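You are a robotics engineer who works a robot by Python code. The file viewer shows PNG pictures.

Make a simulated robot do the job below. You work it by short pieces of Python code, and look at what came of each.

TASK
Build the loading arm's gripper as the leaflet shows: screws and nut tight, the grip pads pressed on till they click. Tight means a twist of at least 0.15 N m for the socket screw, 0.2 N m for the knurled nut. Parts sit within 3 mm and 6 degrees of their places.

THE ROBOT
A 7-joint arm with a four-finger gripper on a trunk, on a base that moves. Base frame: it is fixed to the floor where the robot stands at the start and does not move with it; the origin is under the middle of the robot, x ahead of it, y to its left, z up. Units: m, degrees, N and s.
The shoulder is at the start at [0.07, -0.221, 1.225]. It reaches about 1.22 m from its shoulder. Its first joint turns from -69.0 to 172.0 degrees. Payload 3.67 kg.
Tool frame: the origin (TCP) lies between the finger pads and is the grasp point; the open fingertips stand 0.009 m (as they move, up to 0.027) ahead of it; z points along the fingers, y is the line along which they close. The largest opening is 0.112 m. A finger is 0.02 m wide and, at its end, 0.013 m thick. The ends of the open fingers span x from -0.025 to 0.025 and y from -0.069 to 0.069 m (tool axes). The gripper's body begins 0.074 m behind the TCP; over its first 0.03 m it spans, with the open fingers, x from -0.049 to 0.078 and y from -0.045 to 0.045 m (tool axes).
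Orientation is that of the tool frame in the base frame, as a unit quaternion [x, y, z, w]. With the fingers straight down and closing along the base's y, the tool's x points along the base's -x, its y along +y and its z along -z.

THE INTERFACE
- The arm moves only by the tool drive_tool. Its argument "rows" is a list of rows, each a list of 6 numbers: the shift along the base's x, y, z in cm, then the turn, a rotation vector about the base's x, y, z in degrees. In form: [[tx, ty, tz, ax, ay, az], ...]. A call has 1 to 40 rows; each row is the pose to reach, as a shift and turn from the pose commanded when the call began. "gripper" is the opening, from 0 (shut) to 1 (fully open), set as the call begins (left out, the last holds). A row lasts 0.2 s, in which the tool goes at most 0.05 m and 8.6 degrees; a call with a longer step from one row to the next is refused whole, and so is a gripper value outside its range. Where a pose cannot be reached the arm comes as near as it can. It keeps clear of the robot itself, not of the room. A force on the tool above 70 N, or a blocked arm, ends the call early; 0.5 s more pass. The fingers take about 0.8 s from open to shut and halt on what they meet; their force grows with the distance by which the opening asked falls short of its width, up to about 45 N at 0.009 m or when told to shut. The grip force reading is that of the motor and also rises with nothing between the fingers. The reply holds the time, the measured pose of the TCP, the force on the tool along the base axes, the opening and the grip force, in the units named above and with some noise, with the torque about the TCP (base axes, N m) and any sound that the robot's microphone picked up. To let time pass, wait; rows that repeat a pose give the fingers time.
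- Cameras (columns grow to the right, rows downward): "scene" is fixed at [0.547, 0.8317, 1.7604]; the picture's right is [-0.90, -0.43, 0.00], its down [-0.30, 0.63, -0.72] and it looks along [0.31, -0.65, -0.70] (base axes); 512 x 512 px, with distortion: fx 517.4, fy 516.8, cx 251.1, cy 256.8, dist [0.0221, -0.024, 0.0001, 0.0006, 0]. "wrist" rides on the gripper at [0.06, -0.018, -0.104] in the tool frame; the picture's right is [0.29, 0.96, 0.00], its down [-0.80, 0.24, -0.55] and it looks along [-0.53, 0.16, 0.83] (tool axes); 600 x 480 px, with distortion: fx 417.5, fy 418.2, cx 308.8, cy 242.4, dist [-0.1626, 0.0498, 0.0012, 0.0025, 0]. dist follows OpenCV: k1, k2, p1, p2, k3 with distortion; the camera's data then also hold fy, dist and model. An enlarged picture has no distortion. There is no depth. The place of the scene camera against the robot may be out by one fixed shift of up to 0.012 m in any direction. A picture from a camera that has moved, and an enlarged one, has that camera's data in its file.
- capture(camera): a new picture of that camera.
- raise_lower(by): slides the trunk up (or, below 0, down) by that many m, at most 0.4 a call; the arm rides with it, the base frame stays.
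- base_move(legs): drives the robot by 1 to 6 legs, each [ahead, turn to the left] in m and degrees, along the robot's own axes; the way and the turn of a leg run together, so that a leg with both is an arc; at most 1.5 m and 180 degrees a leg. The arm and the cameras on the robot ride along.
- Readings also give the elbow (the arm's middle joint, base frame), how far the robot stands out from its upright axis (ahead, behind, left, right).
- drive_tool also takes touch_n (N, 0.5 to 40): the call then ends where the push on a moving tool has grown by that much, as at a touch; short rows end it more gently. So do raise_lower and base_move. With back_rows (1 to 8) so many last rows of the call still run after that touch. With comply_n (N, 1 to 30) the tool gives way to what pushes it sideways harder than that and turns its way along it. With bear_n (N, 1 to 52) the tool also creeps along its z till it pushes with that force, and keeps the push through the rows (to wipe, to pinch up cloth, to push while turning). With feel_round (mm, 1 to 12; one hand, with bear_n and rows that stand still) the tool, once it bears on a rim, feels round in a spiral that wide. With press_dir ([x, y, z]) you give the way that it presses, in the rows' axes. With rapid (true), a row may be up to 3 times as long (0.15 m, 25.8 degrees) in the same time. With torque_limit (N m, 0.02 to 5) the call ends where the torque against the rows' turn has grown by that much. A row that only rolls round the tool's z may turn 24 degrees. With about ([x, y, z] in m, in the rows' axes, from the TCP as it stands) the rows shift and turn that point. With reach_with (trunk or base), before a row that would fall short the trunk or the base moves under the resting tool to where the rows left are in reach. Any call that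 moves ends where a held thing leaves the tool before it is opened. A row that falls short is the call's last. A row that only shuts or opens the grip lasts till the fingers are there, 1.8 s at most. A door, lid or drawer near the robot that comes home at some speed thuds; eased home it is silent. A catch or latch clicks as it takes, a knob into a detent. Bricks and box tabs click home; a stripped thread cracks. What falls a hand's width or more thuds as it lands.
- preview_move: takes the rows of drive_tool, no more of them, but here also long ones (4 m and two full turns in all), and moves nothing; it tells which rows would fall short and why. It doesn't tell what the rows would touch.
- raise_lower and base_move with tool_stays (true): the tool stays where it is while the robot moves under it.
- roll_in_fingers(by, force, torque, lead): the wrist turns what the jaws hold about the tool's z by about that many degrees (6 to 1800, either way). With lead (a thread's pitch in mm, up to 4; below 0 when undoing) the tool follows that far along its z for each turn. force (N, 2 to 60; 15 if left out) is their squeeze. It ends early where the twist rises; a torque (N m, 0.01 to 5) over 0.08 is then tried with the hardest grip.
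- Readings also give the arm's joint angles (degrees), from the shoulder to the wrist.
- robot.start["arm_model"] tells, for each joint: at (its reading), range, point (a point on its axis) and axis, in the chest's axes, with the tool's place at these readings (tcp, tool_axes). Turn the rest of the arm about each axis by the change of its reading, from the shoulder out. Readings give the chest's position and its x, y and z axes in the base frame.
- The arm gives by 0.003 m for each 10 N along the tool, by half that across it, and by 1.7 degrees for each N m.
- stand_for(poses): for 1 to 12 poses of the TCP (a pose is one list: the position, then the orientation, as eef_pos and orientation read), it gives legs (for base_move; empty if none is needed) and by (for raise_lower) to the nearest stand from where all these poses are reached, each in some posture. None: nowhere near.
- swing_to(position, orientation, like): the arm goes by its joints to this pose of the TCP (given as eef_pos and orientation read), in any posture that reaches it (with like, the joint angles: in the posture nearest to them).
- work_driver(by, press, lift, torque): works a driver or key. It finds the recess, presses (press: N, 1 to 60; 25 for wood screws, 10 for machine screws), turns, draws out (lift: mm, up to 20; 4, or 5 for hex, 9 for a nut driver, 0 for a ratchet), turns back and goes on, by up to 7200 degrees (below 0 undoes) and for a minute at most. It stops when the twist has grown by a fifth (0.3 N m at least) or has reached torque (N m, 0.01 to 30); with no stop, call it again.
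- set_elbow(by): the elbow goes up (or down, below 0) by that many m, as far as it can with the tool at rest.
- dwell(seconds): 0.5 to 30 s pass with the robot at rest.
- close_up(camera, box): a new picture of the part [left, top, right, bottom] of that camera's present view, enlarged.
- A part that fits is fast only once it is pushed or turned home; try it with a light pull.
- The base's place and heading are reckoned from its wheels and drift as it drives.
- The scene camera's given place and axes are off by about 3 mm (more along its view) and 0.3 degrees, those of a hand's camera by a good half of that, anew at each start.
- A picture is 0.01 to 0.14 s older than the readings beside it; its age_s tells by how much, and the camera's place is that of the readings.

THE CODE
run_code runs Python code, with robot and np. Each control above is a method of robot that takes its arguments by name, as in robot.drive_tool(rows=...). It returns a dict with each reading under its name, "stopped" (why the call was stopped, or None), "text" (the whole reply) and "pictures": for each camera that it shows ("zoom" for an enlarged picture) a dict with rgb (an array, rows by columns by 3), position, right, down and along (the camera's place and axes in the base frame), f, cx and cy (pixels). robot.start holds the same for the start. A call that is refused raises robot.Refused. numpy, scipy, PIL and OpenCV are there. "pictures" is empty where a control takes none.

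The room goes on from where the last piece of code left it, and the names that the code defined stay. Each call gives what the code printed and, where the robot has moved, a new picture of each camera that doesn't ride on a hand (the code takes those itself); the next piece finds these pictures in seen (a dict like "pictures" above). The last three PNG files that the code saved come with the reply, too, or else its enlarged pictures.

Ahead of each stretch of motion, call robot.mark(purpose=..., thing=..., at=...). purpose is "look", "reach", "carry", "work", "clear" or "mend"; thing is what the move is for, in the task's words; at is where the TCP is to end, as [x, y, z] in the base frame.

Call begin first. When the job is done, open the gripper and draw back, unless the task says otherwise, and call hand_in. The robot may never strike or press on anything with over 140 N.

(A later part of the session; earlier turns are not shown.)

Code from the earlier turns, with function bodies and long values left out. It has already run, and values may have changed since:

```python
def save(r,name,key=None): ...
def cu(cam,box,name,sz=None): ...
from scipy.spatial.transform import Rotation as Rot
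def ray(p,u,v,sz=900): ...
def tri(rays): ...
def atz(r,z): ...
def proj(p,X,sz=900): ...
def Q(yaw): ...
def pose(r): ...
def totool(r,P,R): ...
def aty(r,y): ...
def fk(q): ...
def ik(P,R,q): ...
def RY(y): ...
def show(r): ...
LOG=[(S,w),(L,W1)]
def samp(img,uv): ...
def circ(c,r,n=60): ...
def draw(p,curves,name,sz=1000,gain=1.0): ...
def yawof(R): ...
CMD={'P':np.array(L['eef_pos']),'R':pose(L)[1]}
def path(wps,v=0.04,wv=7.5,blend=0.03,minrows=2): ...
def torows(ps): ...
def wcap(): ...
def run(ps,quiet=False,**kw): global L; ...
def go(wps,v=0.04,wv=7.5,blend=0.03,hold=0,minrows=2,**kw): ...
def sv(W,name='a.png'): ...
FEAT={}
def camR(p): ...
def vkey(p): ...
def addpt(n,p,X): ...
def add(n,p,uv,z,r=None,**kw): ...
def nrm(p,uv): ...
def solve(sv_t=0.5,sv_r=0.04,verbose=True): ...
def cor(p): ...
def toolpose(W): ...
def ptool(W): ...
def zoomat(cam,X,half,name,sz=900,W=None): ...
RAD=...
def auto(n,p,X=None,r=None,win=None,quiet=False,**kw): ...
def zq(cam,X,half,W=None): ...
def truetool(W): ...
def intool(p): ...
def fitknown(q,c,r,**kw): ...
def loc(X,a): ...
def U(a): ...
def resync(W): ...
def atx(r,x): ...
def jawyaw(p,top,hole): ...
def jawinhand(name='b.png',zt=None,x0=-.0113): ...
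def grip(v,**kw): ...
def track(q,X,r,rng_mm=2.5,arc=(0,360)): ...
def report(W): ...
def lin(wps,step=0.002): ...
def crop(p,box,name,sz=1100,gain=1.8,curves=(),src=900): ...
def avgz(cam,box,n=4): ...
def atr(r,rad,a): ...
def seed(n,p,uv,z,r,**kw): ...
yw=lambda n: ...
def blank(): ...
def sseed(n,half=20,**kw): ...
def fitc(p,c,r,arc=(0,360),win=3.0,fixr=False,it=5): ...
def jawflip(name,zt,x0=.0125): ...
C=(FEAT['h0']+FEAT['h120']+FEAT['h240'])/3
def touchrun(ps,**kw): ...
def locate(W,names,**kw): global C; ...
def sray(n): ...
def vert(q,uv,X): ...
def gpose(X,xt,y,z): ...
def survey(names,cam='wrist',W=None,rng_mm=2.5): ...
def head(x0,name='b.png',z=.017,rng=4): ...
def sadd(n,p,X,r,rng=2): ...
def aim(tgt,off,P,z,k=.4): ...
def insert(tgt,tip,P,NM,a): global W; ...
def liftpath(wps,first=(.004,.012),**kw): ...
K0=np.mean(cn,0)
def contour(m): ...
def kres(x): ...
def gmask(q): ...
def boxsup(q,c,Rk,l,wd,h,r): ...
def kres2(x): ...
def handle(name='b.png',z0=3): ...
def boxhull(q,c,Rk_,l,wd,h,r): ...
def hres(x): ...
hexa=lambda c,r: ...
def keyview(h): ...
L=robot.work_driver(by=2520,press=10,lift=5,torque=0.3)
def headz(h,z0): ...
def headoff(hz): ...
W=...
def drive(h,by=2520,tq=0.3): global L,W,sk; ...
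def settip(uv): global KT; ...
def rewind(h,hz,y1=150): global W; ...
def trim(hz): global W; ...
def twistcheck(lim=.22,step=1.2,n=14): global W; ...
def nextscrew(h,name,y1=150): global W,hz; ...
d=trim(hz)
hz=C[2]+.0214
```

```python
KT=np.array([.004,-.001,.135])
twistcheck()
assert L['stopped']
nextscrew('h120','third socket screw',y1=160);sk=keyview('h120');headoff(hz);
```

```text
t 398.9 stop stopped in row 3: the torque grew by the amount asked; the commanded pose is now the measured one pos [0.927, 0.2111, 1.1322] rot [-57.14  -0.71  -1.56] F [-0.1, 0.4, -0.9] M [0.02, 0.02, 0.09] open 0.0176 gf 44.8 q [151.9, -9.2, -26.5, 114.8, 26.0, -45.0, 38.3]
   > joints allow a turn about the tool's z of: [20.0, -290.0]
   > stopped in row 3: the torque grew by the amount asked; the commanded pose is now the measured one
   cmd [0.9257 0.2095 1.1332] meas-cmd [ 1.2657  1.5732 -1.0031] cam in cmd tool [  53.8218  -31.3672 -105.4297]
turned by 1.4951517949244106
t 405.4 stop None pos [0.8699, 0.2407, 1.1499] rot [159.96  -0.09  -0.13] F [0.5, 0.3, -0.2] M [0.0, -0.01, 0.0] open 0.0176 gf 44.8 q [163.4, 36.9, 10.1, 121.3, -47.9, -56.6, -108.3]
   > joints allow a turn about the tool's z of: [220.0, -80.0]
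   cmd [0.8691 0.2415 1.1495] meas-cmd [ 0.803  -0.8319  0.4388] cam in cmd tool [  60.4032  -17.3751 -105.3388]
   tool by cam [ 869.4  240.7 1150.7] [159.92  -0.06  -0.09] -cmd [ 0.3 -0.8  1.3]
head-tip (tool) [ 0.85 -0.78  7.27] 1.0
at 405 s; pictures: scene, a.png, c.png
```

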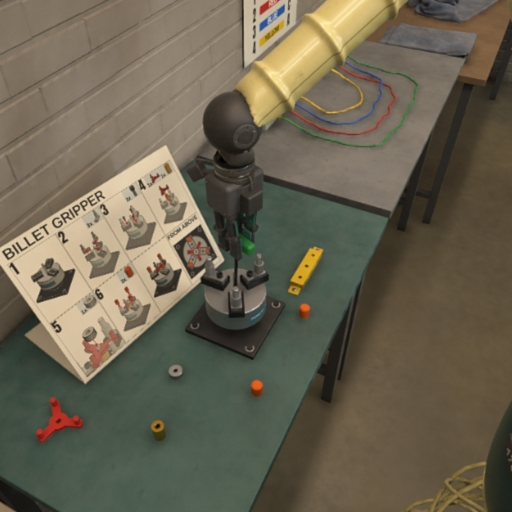

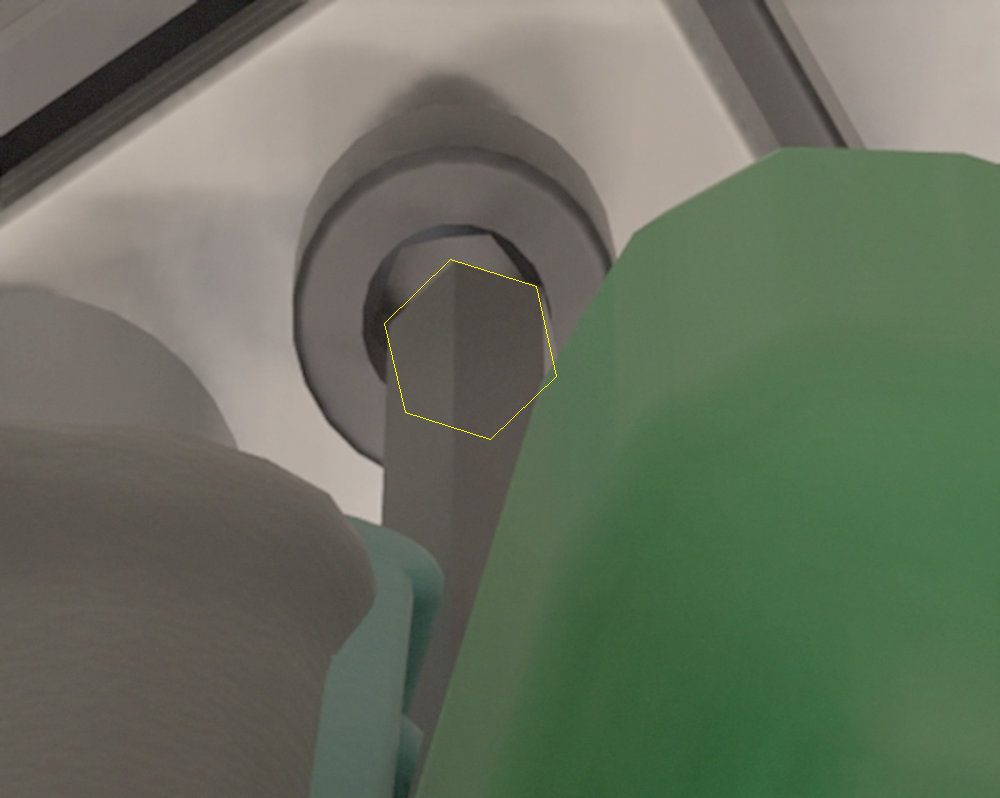

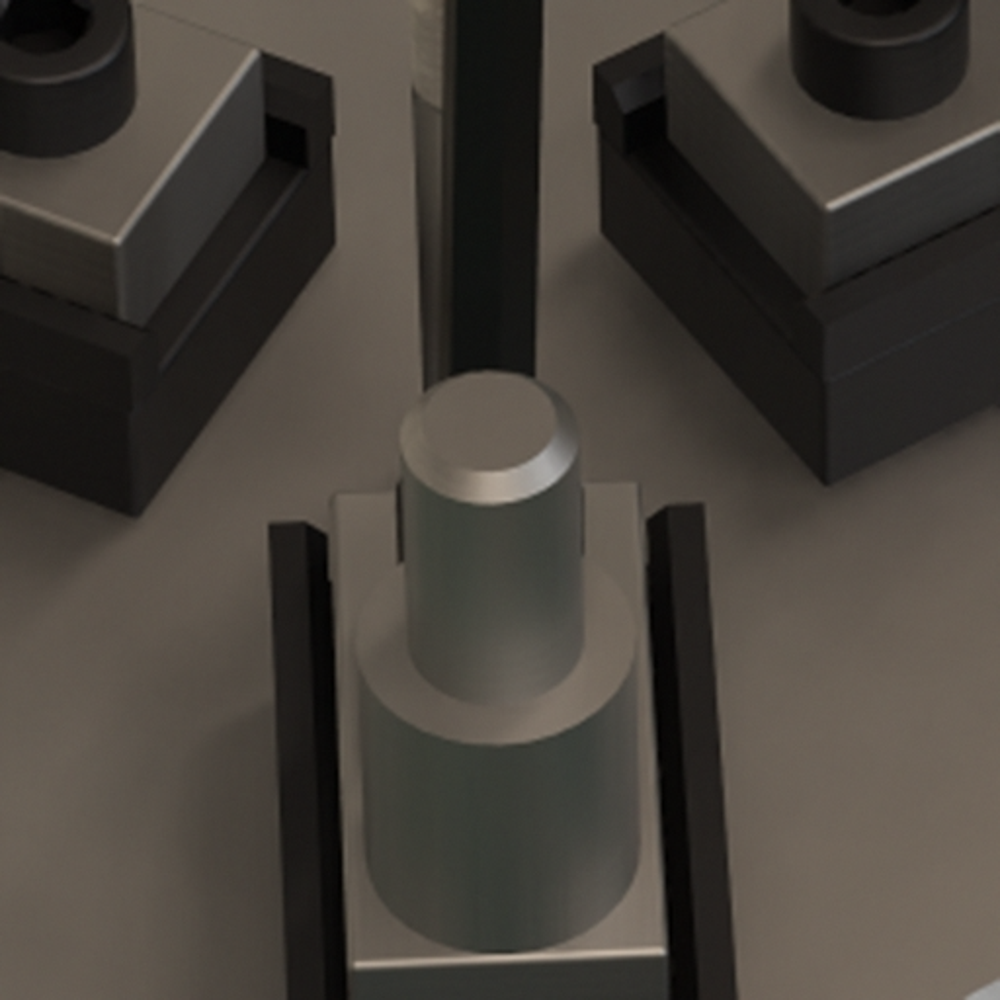

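```python
settip((454,260));drive('h120')
```

```text
tip [  4.0174  -0.8581 135.    ]
t 469.4 stop None pos [0.8751, 0.2414, 1.1429] rot [-34.2   -1.22  -1.09] F [-0.1, 0.2, -0.6] M [0.01, 0.01, 0.0] open 0.0176 gf 44.8 q [158.7, -8.3, -19.8, 121.1, 19.9, -41.8, 23.8]
   > turned: 524.0
   tool by cam [ 874.9  239.9 1146.5] [-34.33  -1.02  -1.37] -cmd [-0.1 -0.8  1.8]
at 469 s; pictures: scene, a.png, c.png
```

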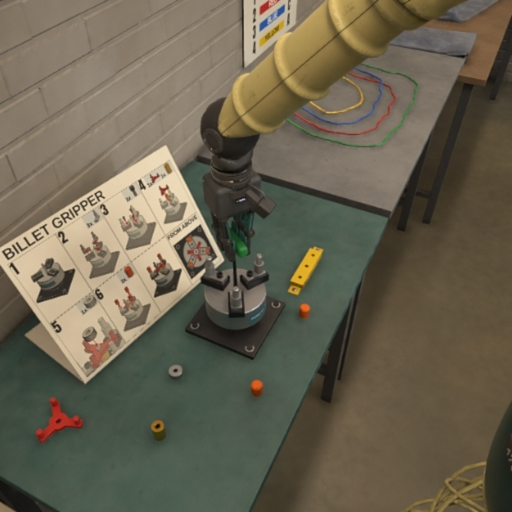

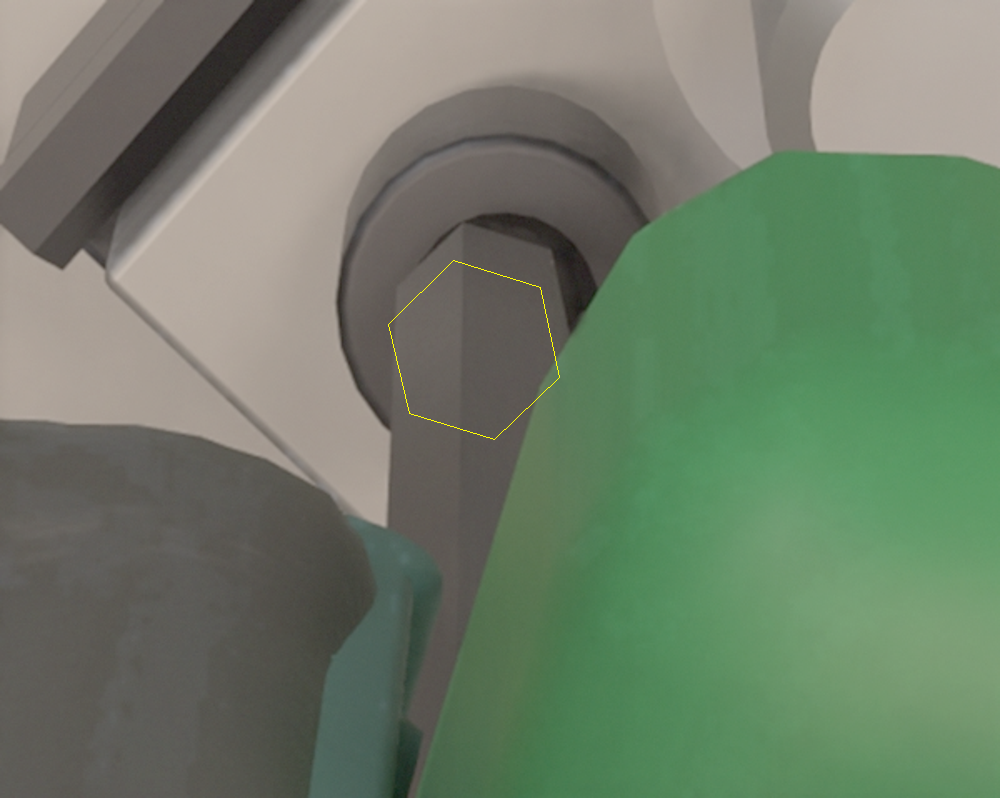

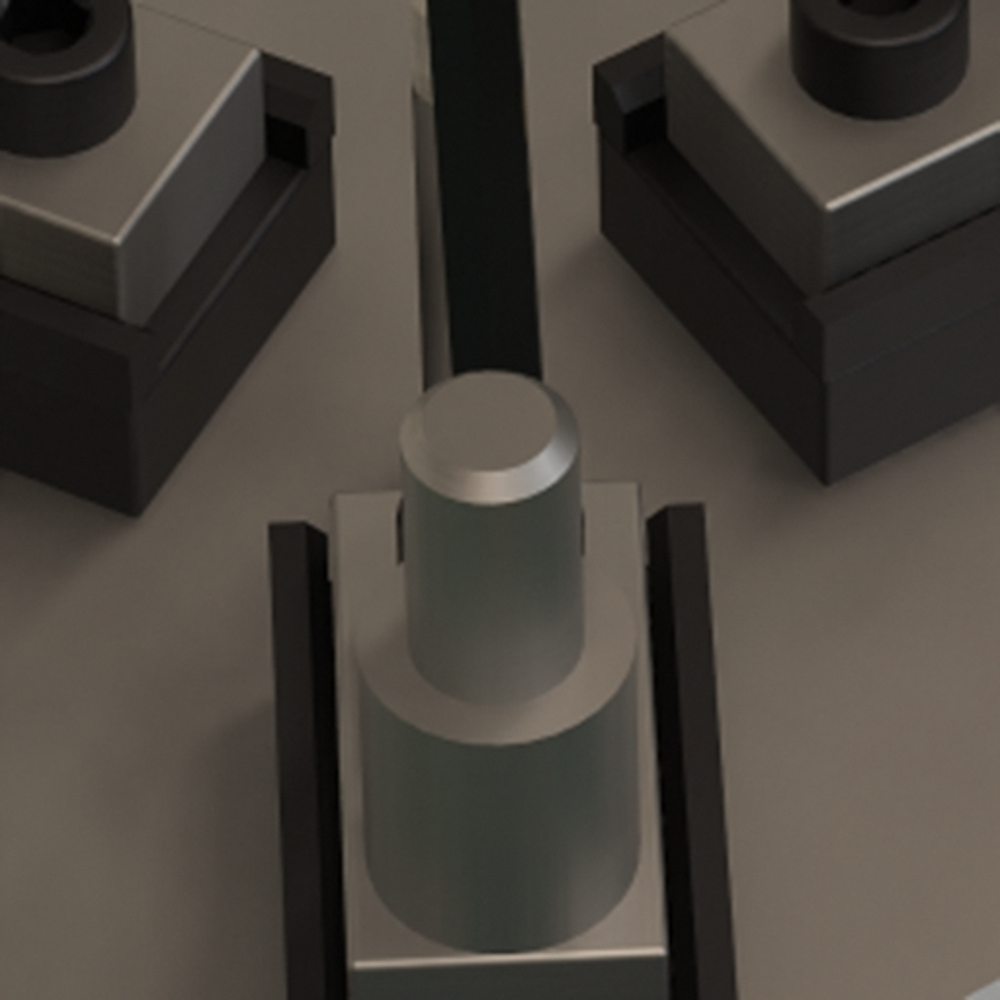

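```python
def rewind(h,hz,y1=150):
    global W
    y0=yawof(CMD['R']);tp=np.r_[FEAT[h][:2],hz+.0058]
    ps=[]
    if (CMD['P']+CMD['R']@KT)[2]<hz+.004: ps=[(np.r_[CMD['P'][:2],hz+.0055+KT[2]],CMD['R'])]
    n=int(np.ceil(abs(y1-y0)/8.3))+1;wt=np.r_[.5,np.ones(n-2),.5];ss=np.cumsum(wt)/wt.sum()
    ps+=[(tp-RY(y0+(y1-y0)*s)@KT,RY(y0+(y1-y0)*s)) for s in ss]
    W=run(ps+[ps[-1]]);trim(hz)
settip((463,222));hz=C[2]+.0231
rewind('h120',hz,y1=150)
drive('h120')
```

```text
tip [  5.4533  -0.932  135.    ]
t 474.8 stop None pos [0.8685, 0.2438, 1.1447] rot [149.87   0.14  -0.08] F [-0.5, 0.3, -0.8] M [-0.02, -0.02, -0.02] open 0.0176 gf 44.6 q [163.4, 34.6, 8.6, 121.4, -45.7, -54.4, -100.0]
   > joints allow a turn about the tool's z of: [210.0, -90.0]
   cmd [0.868  0.243  1.1472] meas-cmd [ 0.4909  0.777  -2.4612] cam in cmd tool [  59.441   -19.627  -101.9388]
head-tip (tool) [0.38 0.8  3.8 ] 0.02
t 536.3 stop None pos [0.8752, 0.2422, 1.1397] rot [-34.36  -2.32  -1.44] F [-0.6, 0.1, -0.3] M [-0.02, 0.01, -0.01] open 0.0176 gf 45.6 q [158.8, -8.6, -19.7, 121.9, 20.5, -40.1, 23.4]
   > turned: 573.0
   tool by cam [ 873.9  241.2 1141.2] [-34.38  -2.24  -1.52] -cmd [-0.6 -0.5  0.7]
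at 536 s; pictures: scene, a.png, c.png
```

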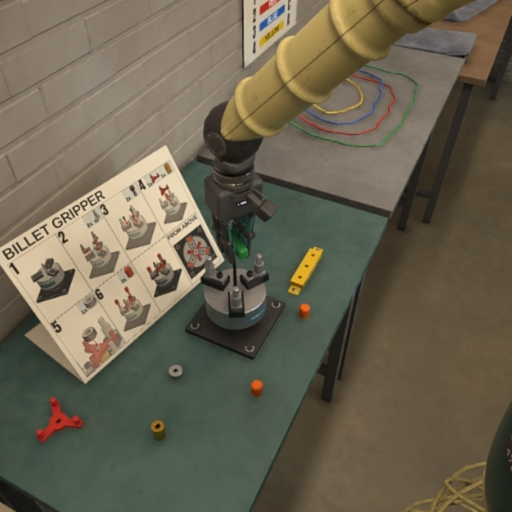

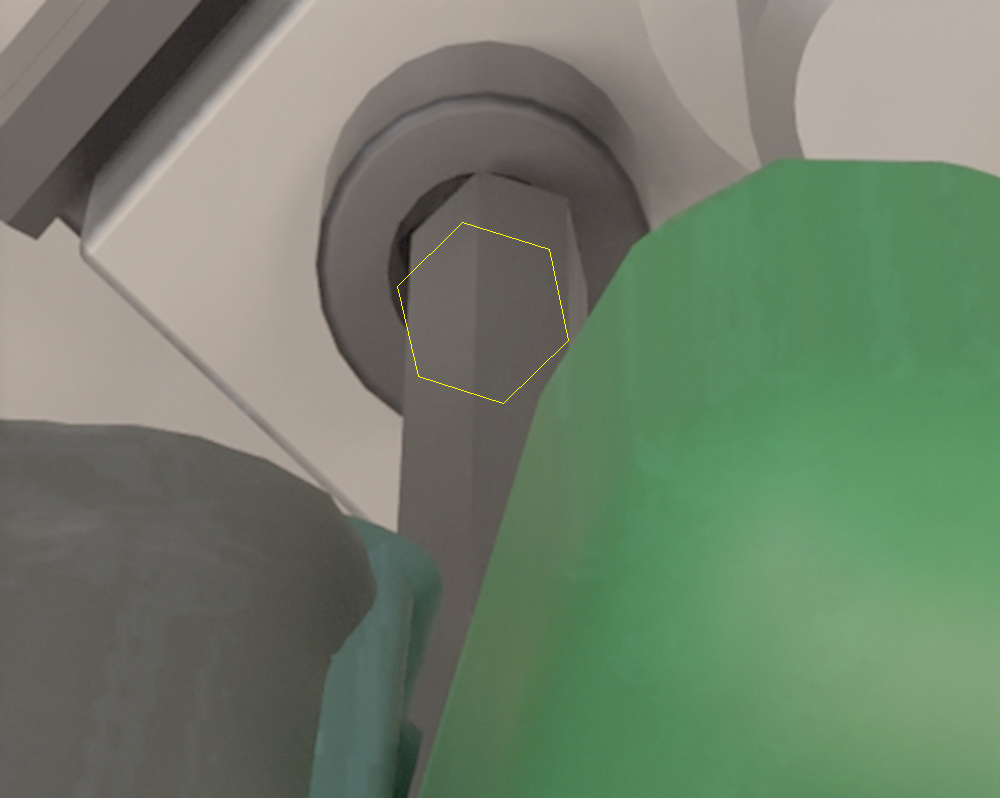

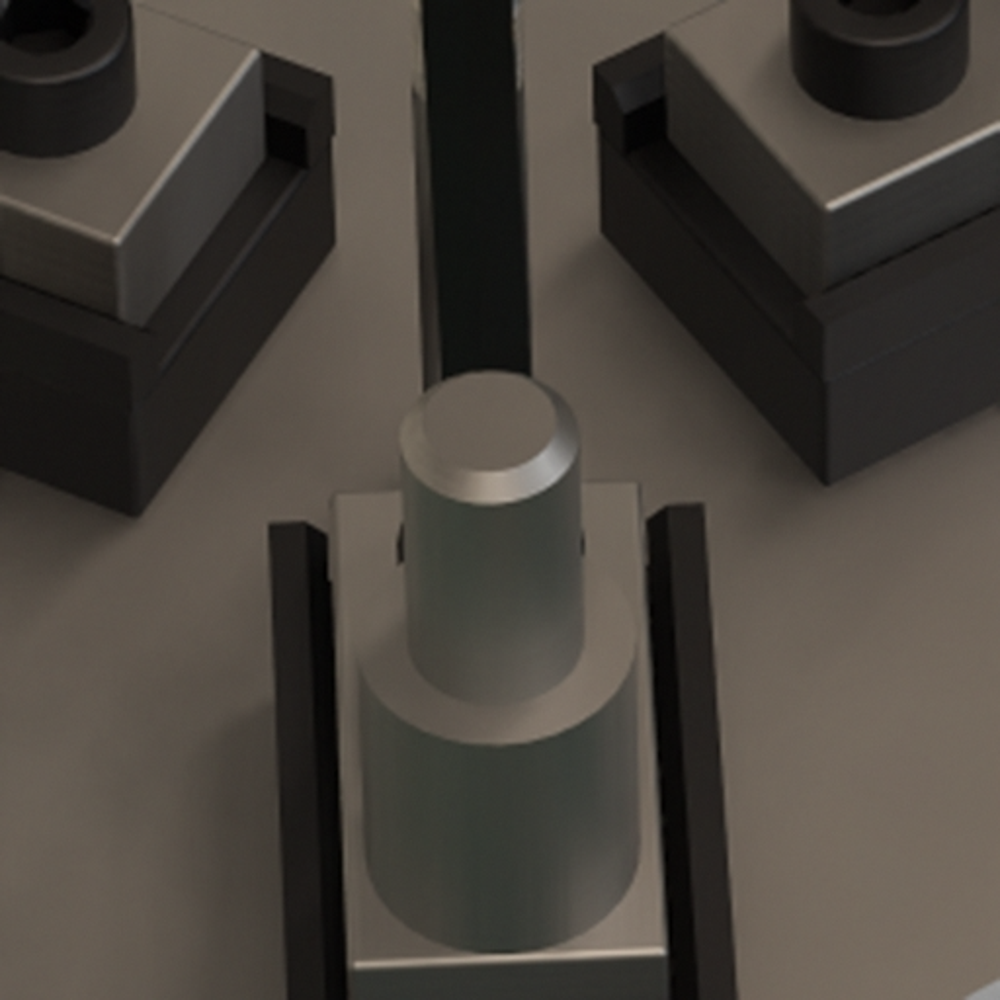

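```python
settip((478,172));hz=C[2]+.0211
rewind('h120',hz,y1=150)
drive('h120')
```

```text
tip [  7.3627  -0.9133 135.    ]
t 541.7 stop None pos [0.8659, 0.2437, 1.1443] rot [149.98  -0.14   0.08] F [0.0, 0.1, 0.2] M [-0.01, 0.02, -0.02] open 0.0176 gf 44.2 q [163.7, 34.2, 8.2, 121.7, -45.4, -53.9, -100.3]
   > joints allow a turn about the tool's z of: [210.0, -90.0]
   cmd [0.8664 0.244  1.1452] meas-cmd [-0.4648 -0.2939 -0.8612] cam in cmd tool [  60.0086  -17.3325 -104.8388]
head-tip (tool) [ 0.78 -0.66  6.61] 0.04
t 558.6 stop the twist has grown pos [0.8727, 0.2417, 1.1325] rot [47.08 -2.09  2.66] F [-0.5, 0.5, 0.9] M [0.06, 0.02, 0.01] open 0.0176 gf 44.9 q [163.4, 11.5, -8.4, 122.5, -10.3, -37.2, -30.4]
   > turned: 5.0
   > stopped: the twist has grown
   tool by cam [ 874.   240.7 1133.2] [47.07 -2.15  2.69] -cmd [ 0.6 -0.5  0.3]
at 559 s; pictures: scene, a.png, c.png
```

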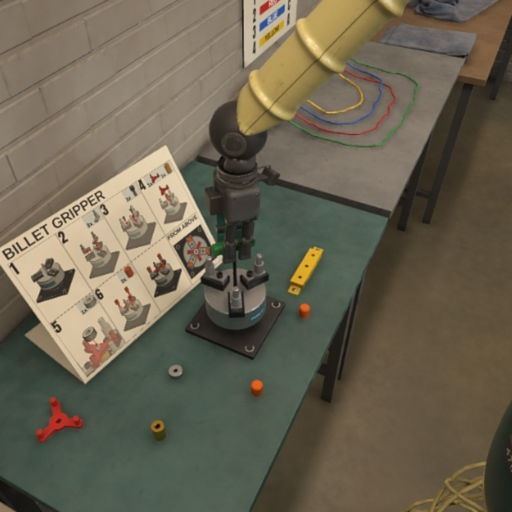

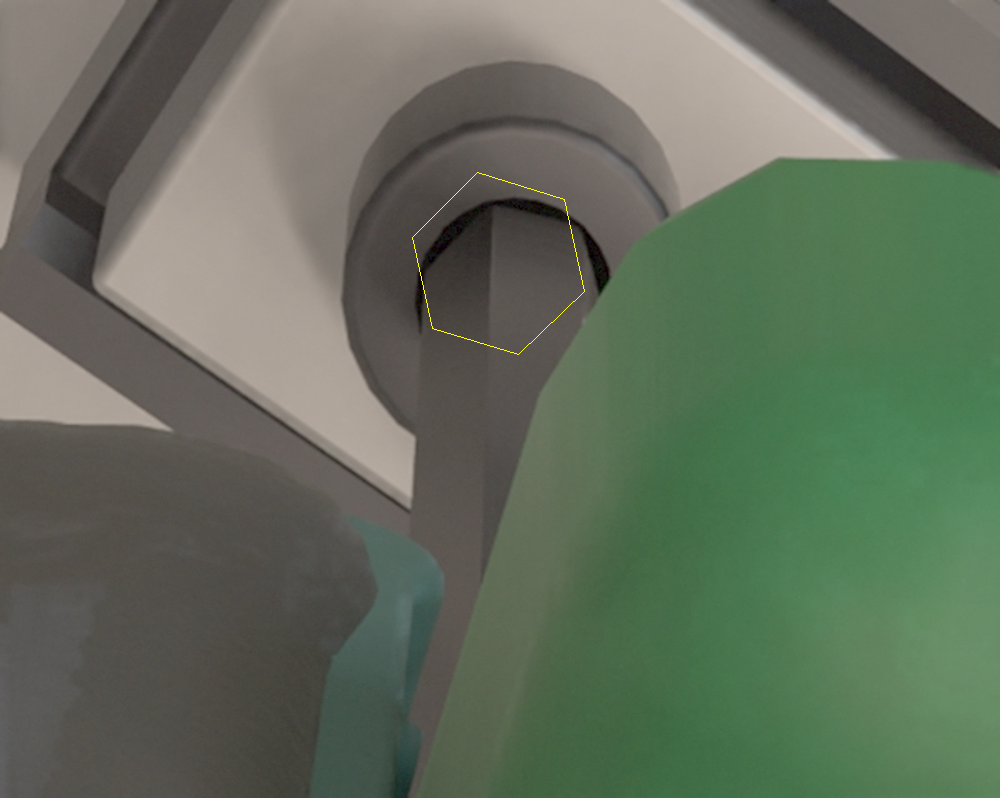

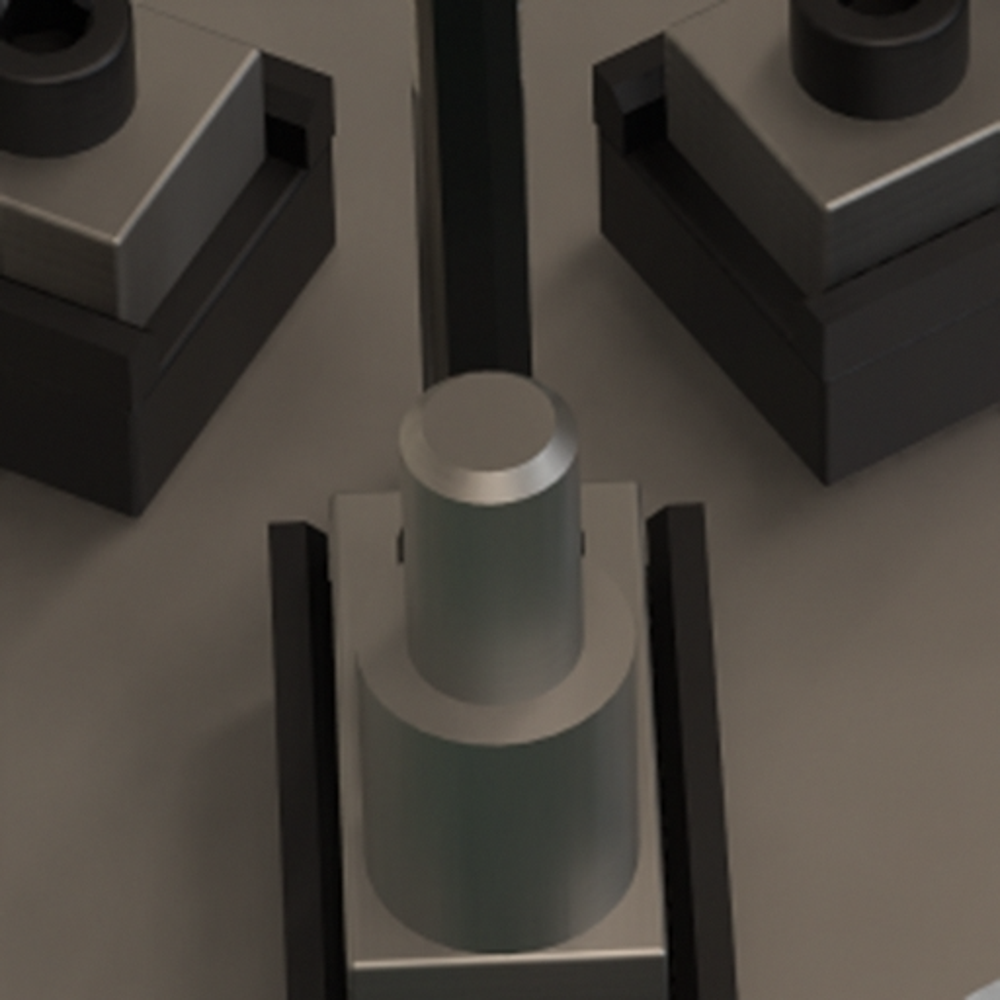

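```python
W=wcap();sv(W,'b.png');sk=keyview('h120')
```

```text
at 559 s; pictures: b.png, a.png, c.png
```

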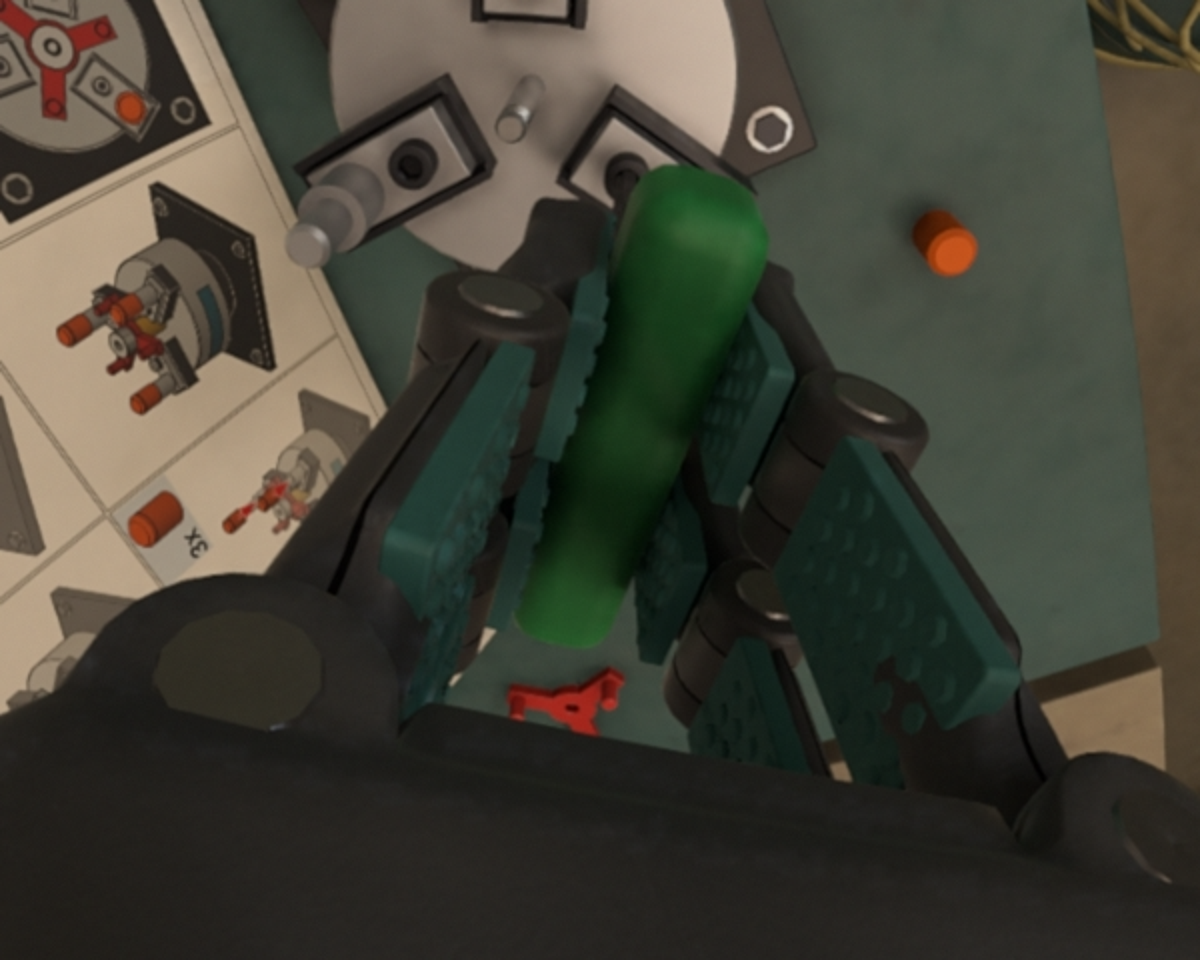

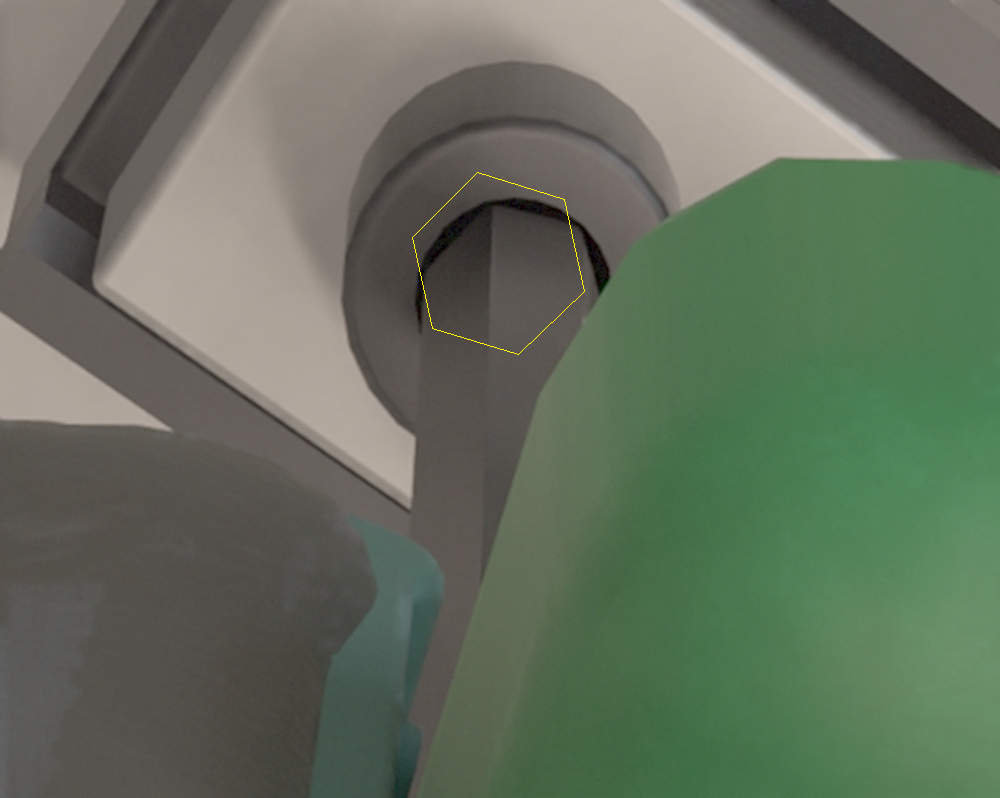

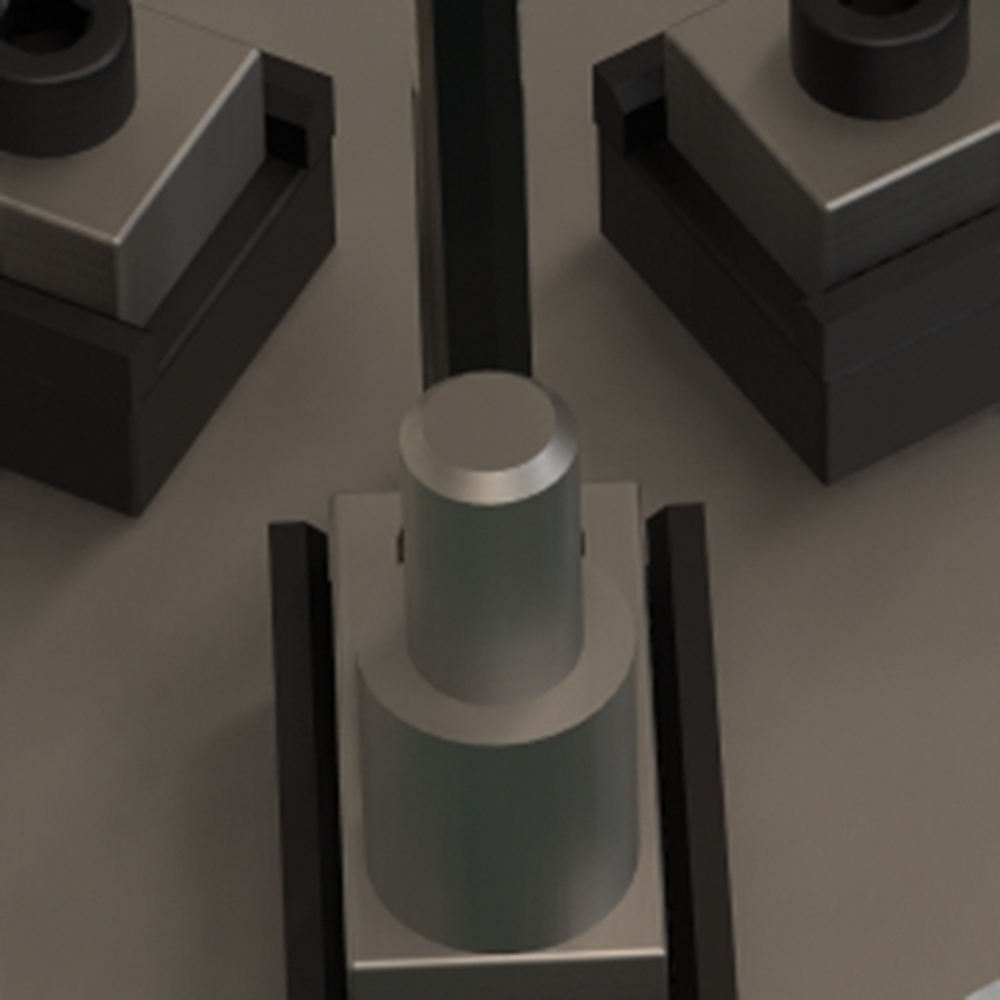

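```python
robot.mark(purpose='work',thing='third socket screw',at=list(CMD['P']))
P0,R0_=CMD['P'].copy(),CMD['R'].copy();tp=P0+R0_@KT;ps=[]
for k in range(1,15):
    R=Rot.from_euler('z',-k*1.2,degrees=True).as_matrix()@R0_;ps.append((tp-R@KT,R))
W=run(ps,torque_limit=.22);resync(W);print('turned by',yawof(R0_)-yawof(CMD['R']))
sk=keyview('h120')
```

```text
t 559.9 stop stopped in row 4: the torque grew by the amount asked; the commanded pose is now the measured one pos [0.8728, 0.2419, 1.1325] rot [44.35 -2.2   2.5 ] F [-0.1, -0.6, 0.6] M [-0.05, 0.01, 0.09] open 0.0176 gf 44.6 q [163.2, 10.8, -8.8, 122.5, -9.2, -37.0, -28.6]
   > joints allow a turn about the tool's z of: [120.0, -190.0]
   > stopped in row 4: the torque grew by the amount asked; the commanded pose is now the measured one
   cmd [0.8733 0.2414 1.1328] meas-cmd [-0.4719  0.5203 -0.3302] cam in cmd tool [  53.9709  -34.2384 -105.5209]
turned by 2.740704369989544
at 560 s; pictures: scene, a.png, c.png
```

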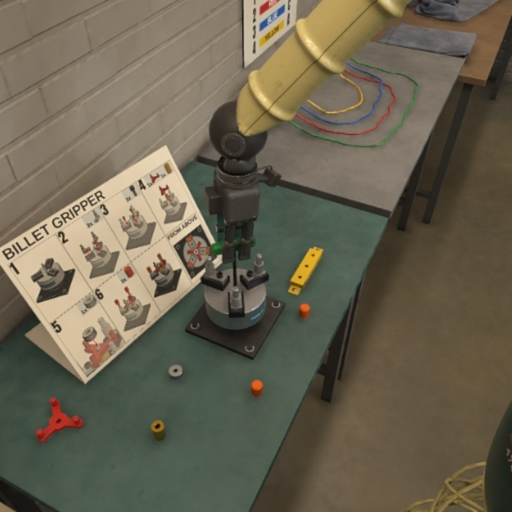

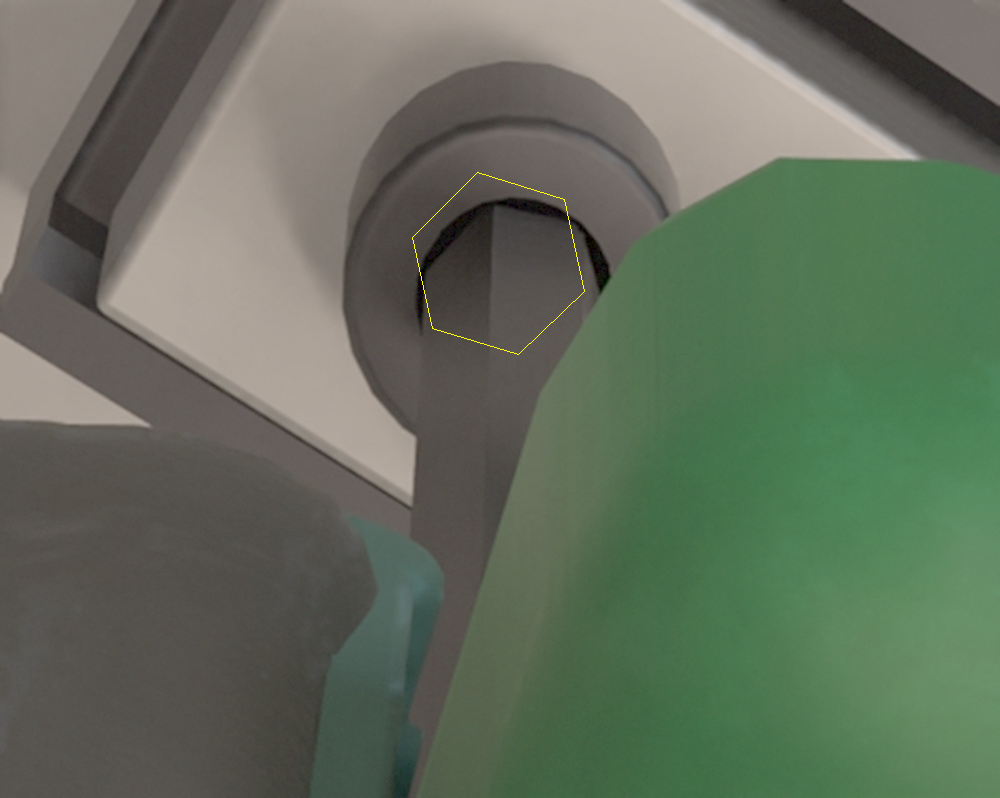

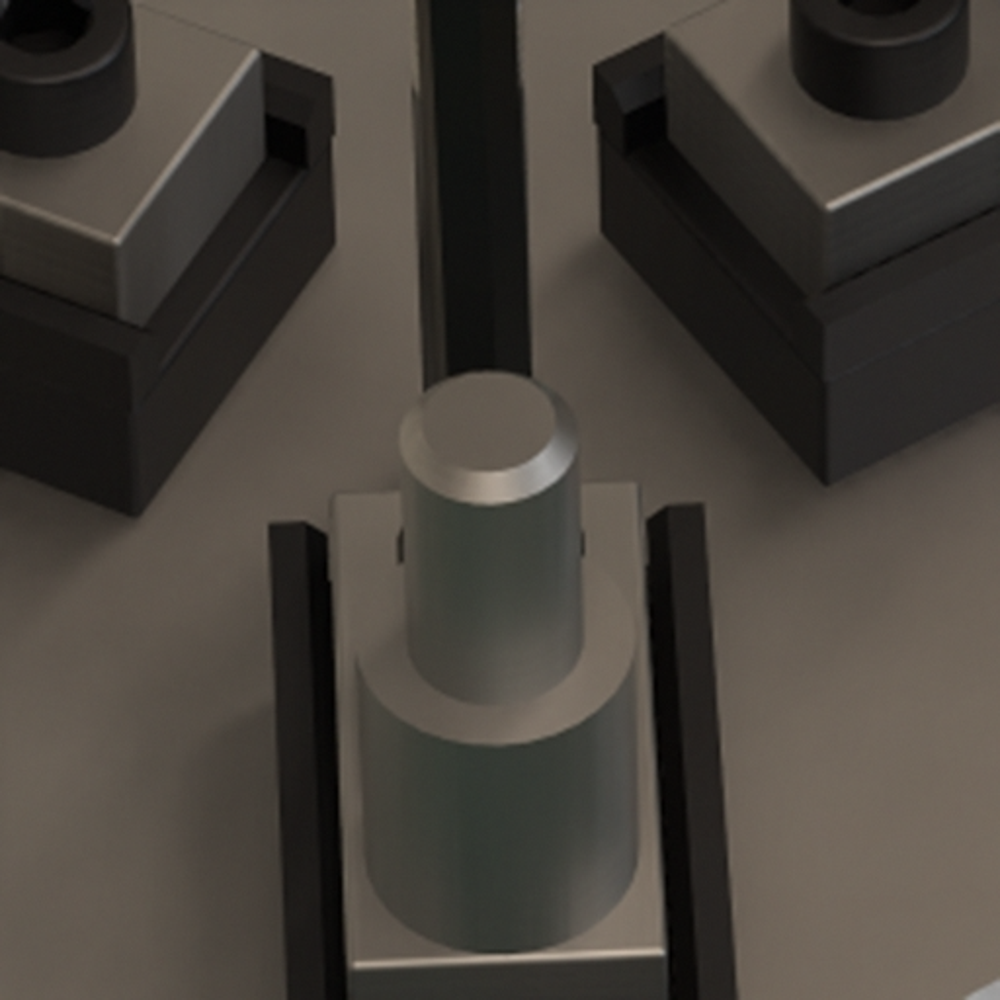

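```python
for l,w,c in LOG:
    if l['stopped'] and 'torque' in l['stopped']: print(l['t'],l['stopped'],l['wrist_torque'],l['force'],l['eef_pos'])
print(len(LOG))
for l,w,c in LOG:
    if l['eef_pos'][1]<-0.06 and l['eef_pos'][0]>1.0: print(l['t'],l['eef_pos'],l['opening'],l['joint angles'],c['P'],yawof(c['R']))
print({k:(v*1000).round(1).tolist() for k,v in FEAT.items()})
print(RAD)
```

```text
Traceback (most recent call last):
  File "code97", line 1, in <module>
    for l,w,c in LOG:
        ^^^^^
ValueError: not enough values to unpack (expected 3, got 2)
at 560 s; pictures: none, as the robot has not moved
```

```python
LG=[x for x in LOG if len(x)==3]
for l,w,c in LG:
    if l['stopped'] and 'torque' in l['stopped']: print(l['t'],l['stopped'],l['wrist_torque'],l['force'],l['eef_pos'])
print(len(LOG))
for l,w,c in LG:
    if l['eef_pos'][1]<-0.06 and l['eef_pos'][0]>1.0: print(l['t'],l['eef_pos'],l['opening'],l['joint angles'],c['P'],yawof(c['R']))
print({k:(v*1000).round(1).tolist() for k,v in FEAT.items()})
print(RAD)
```

```text
246.0 stopped in row 6: the torque grew by the amount asked; the commanded pose is now the measured one [-0.02, 0.05, 0.09] [-0.1, -0.6, 0.5] [0.8723, 0.1799, 1.1322]
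398.9 stopped in row 3: the torque grew by the amount asked; the commanded pose is now the measured one [0.02, 0.02, 0.09] [-0.1, 0.4, -0.9] [0.927, 0.2111, 1.1322]
559.9 stopped in row 4: the torque grew by the amount asked; the commanded pose is now the measured one [-0.05, 0.01, 0.09] [-0.1, -0.6, 0.6] [0.8728, 0.2419, 1.1325]
75
97.7 [1.0879, -0.1199, 1.066] 0.0338 [149.2, 42.7, -16.5, 81.5, -30.0, -56.4, -91.2] [ 1.0875 -0.1218  1.0663] 90.19999999999999
99.2 [1.0837, -0.1195, 1.0183] 0.0338 [145.5, 42.8, -16.4, 82.8, -31.0, -51.7, -89.8] [ 1.0861 -0.1207  1.0185] 89.70331583853202
99.7 [1.0862, -0.1194, 1.0165] 0.0338 [145.3, 42.8, -16.3, 82.7, -30.9, -51.8, -89.8] [ 1.0866 -0.1195  1.0185] 89.70331583853202
100.5 [1.0864, -0.1192, 1.0165] 0.0176 [145.3, 42.8, -16.3, 82.7, -30.9, -51.8, -89.8] [ 1.0866 -0.1195  1.0185] 89.70331583853202
{'stud': [890.4, 210.4, 1024.3], 'h0': [925.3, 210.2, 983.5], 'h120': [873.2, 241.1, 983.2], 'h240': [872.4, 180.3, 983.1], 'nut': [933.6, 385.3, 893.0], 'sleeve': [893.6, 505.4, 913.0], 'sp1': [1098.1, 541.0, 903.4], 'sp2': [1036.7, 552.0, 903.3], 'sp3': [1076.8, 599.7, 903.3], 'pad1': [775.1, 351.8, 906.1], 'Ctop': [763.3, 243.5, 935.2], 'Chole': [743.7, 233.3, 890.9], 'wNL': [827.3, 275.3, 892.8], 'wNR': [825.5, 147.1, 893.1], 'wFL': [955.4, 273.6, 893.1], 'C2top': [763.8, 248.1, 935.2], 'C2hole': [752.1, 229.4, 890.9], 'pad2': [763.1, 137.6, 906.4], 'Atop': [977.7, -220.8, 936.9], 'Ahole': [971.3, -199.6, 891.2], 'Btop': [942.7, -139.1, 936.4], 'Bhole': [937.7, -117.8, 891.9], 'wFR': [953.8, 145.5, 892.5], 'J120': [873.5, 241.3, 995.0], 's1': [808.1, 51.4, 911.3], 's2': [807.5, 11.5, 911.6], 's3': [806.9, -28.3, 911.6], 'P240': [861.2, 160.9, 1039.3], 'P120': [863.1, 259.7, 1039.2], 'P0': [947.6, 209.9, 1039.7], 'S240': [872.5,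 180.2, 1007.9], 'S0': [925.1, 210.6, 1008.6]}
{'Ctop': 0.0046, 'Chole': 0.0049, 'wNL': 0.009, 'wNR': 0.009, 'wFL': 0.009, 'wFR': 0.009, 'nut': 0.0128, 'h0': 0.0044, 'h120': 0.0044, 'h240': 0.0044, 'stud': 0.003, 'pad1': 0.008, 'pad2': 0.008, 'pad3': 0.008, 'sleeve': 0.0107, 'sp1': 0.005, 'sp2': 0.005, 'sp3': 0.005, 'Atop': 0.00455, 'Ahole': 0.00487, 'Btop': 0.00455, 'Bhole': 0.00487, 'J120': 0.0048, 's1': 0.0065, 's2': 0.0065, 's3': 0.0065, 'P240': 0.00455, 'P120': 0.00455, 'P0': 0.00455, 'S240': 0.0065, 'S0': 0.0065}
at 560 s; pictures: none, as the robot has not moved
```

```python
kd=KT-np.array([0,0,.003]);kd[1]=-.0004;kd/=np.linalg.norm(kd)
ax=np.cross(kd,[0,0,1]);RK=Rot.from_rotvec(ax/np.linalg.norm(ax)*np.arcsin(np.linalg.norm(ax))).as_matrix()
Rk=RY(90)@RK;print(Rk@kd)
g=K0+[0,0,.009]-Rk@KT;print(g)
robot.mark(purpose='carry',thing='T-handle hex key, back to its stand',at=[g[0],g[1],1.0185])
P0=CMD['P'].copy();tp=P0+CMD['R']@KT;R1=Rot.from_euler('z',2,degrees=True).as_matrix()@CMD['R'];P1=tp-R1@KT
ps=[(P1+[0,0,d],R1) for d in(.0003,.004,.012)]
sv_=dict(CMD);CMD['P'],CMD['R']=ps[-1]
ps+=path([(P1+[0,0,.075],RY(50)@RK),([.93,.06,1.205],RY(70)@RK),([g[0]-.02,g[1]+.005,1.13],RY(88)@RK),(g,Rk)],v=.04,blend=.03);CMD.update(sv_)
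for P,R in ps: print(((P+R@KT)*1000).round(0),round(yawof(R)))
print(robot.preview_move(rows=torows(ps))['text'][:600])
```

```text
[-0.  0. -1.]
[ 1.0853 -0.1227  1.0794]
[874. 241. 999.] 46
[ 874.  241. 1002.] 46
[ 874.  241. 1010.] 46
[ 874.  241. 1027.] 47
[ 875.  238. 1060.] 50
[ 885.  205. 1073.] 54
[ 896.  168. 1072.] 58
[ 908.  131. 1071.] 62
[ 920.   94. 1070.] 66
[ 934.   59. 1067.] 70
[ 955.   28. 1056.] 73
[ 977.   -1. 1044.] 76
[ 999.  -30. 1032.] 79
[1021.  -59. 1019.] 82
[1044.  -89. 1007.] 85
[1066. -114.  989.] 88
[1080. -121.  960.] 89
[1086. -123.  944.] 90
every row is in reach
at 560 s; pictures: scene
```

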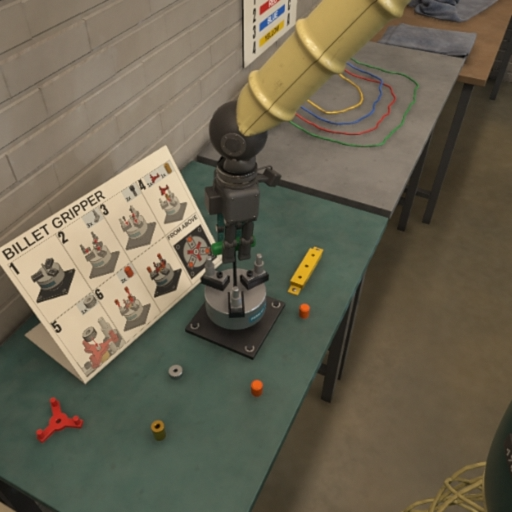

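```python
W=run(ps+[ps[-1]]);ptool(W);sv(W,'b.png')
pw=avgz('wrist',[270,55,355,123],1);qt=intool(pw);draw(qt,[hexa(KT,.00346)],'a.png',1000,2.0);blank()
```

```text
t 564.7 stop None pos [1.0882, -0.1229, 1.0767] rot [89.75  0.32  3.24] F [-0.2, -0.7, -1.0] M [0.04, 0.04, 0.02] open 0.0176 gf 44.3 q [150.5, 44.0, -16.1, 80.2, -27.7, -58.7, -93.2]
   > joints allow a turn about the tool's z of: [320.0, -90.0]
   cmd [ 1.0853 -0.1227  1.0794] meas-cmd [ 2.8948 -0.1678 -2.7497] cam in cmd tool [  60.7361  -19.9943 -101.0506]
   tool by cam [1087.3 -123.1 1076.6] [89.8   0.29  3.29] -cmd [ 2.  -0.3 -2.8]
at 565 s; pictures: scene, b.png, a.png, z.png
```

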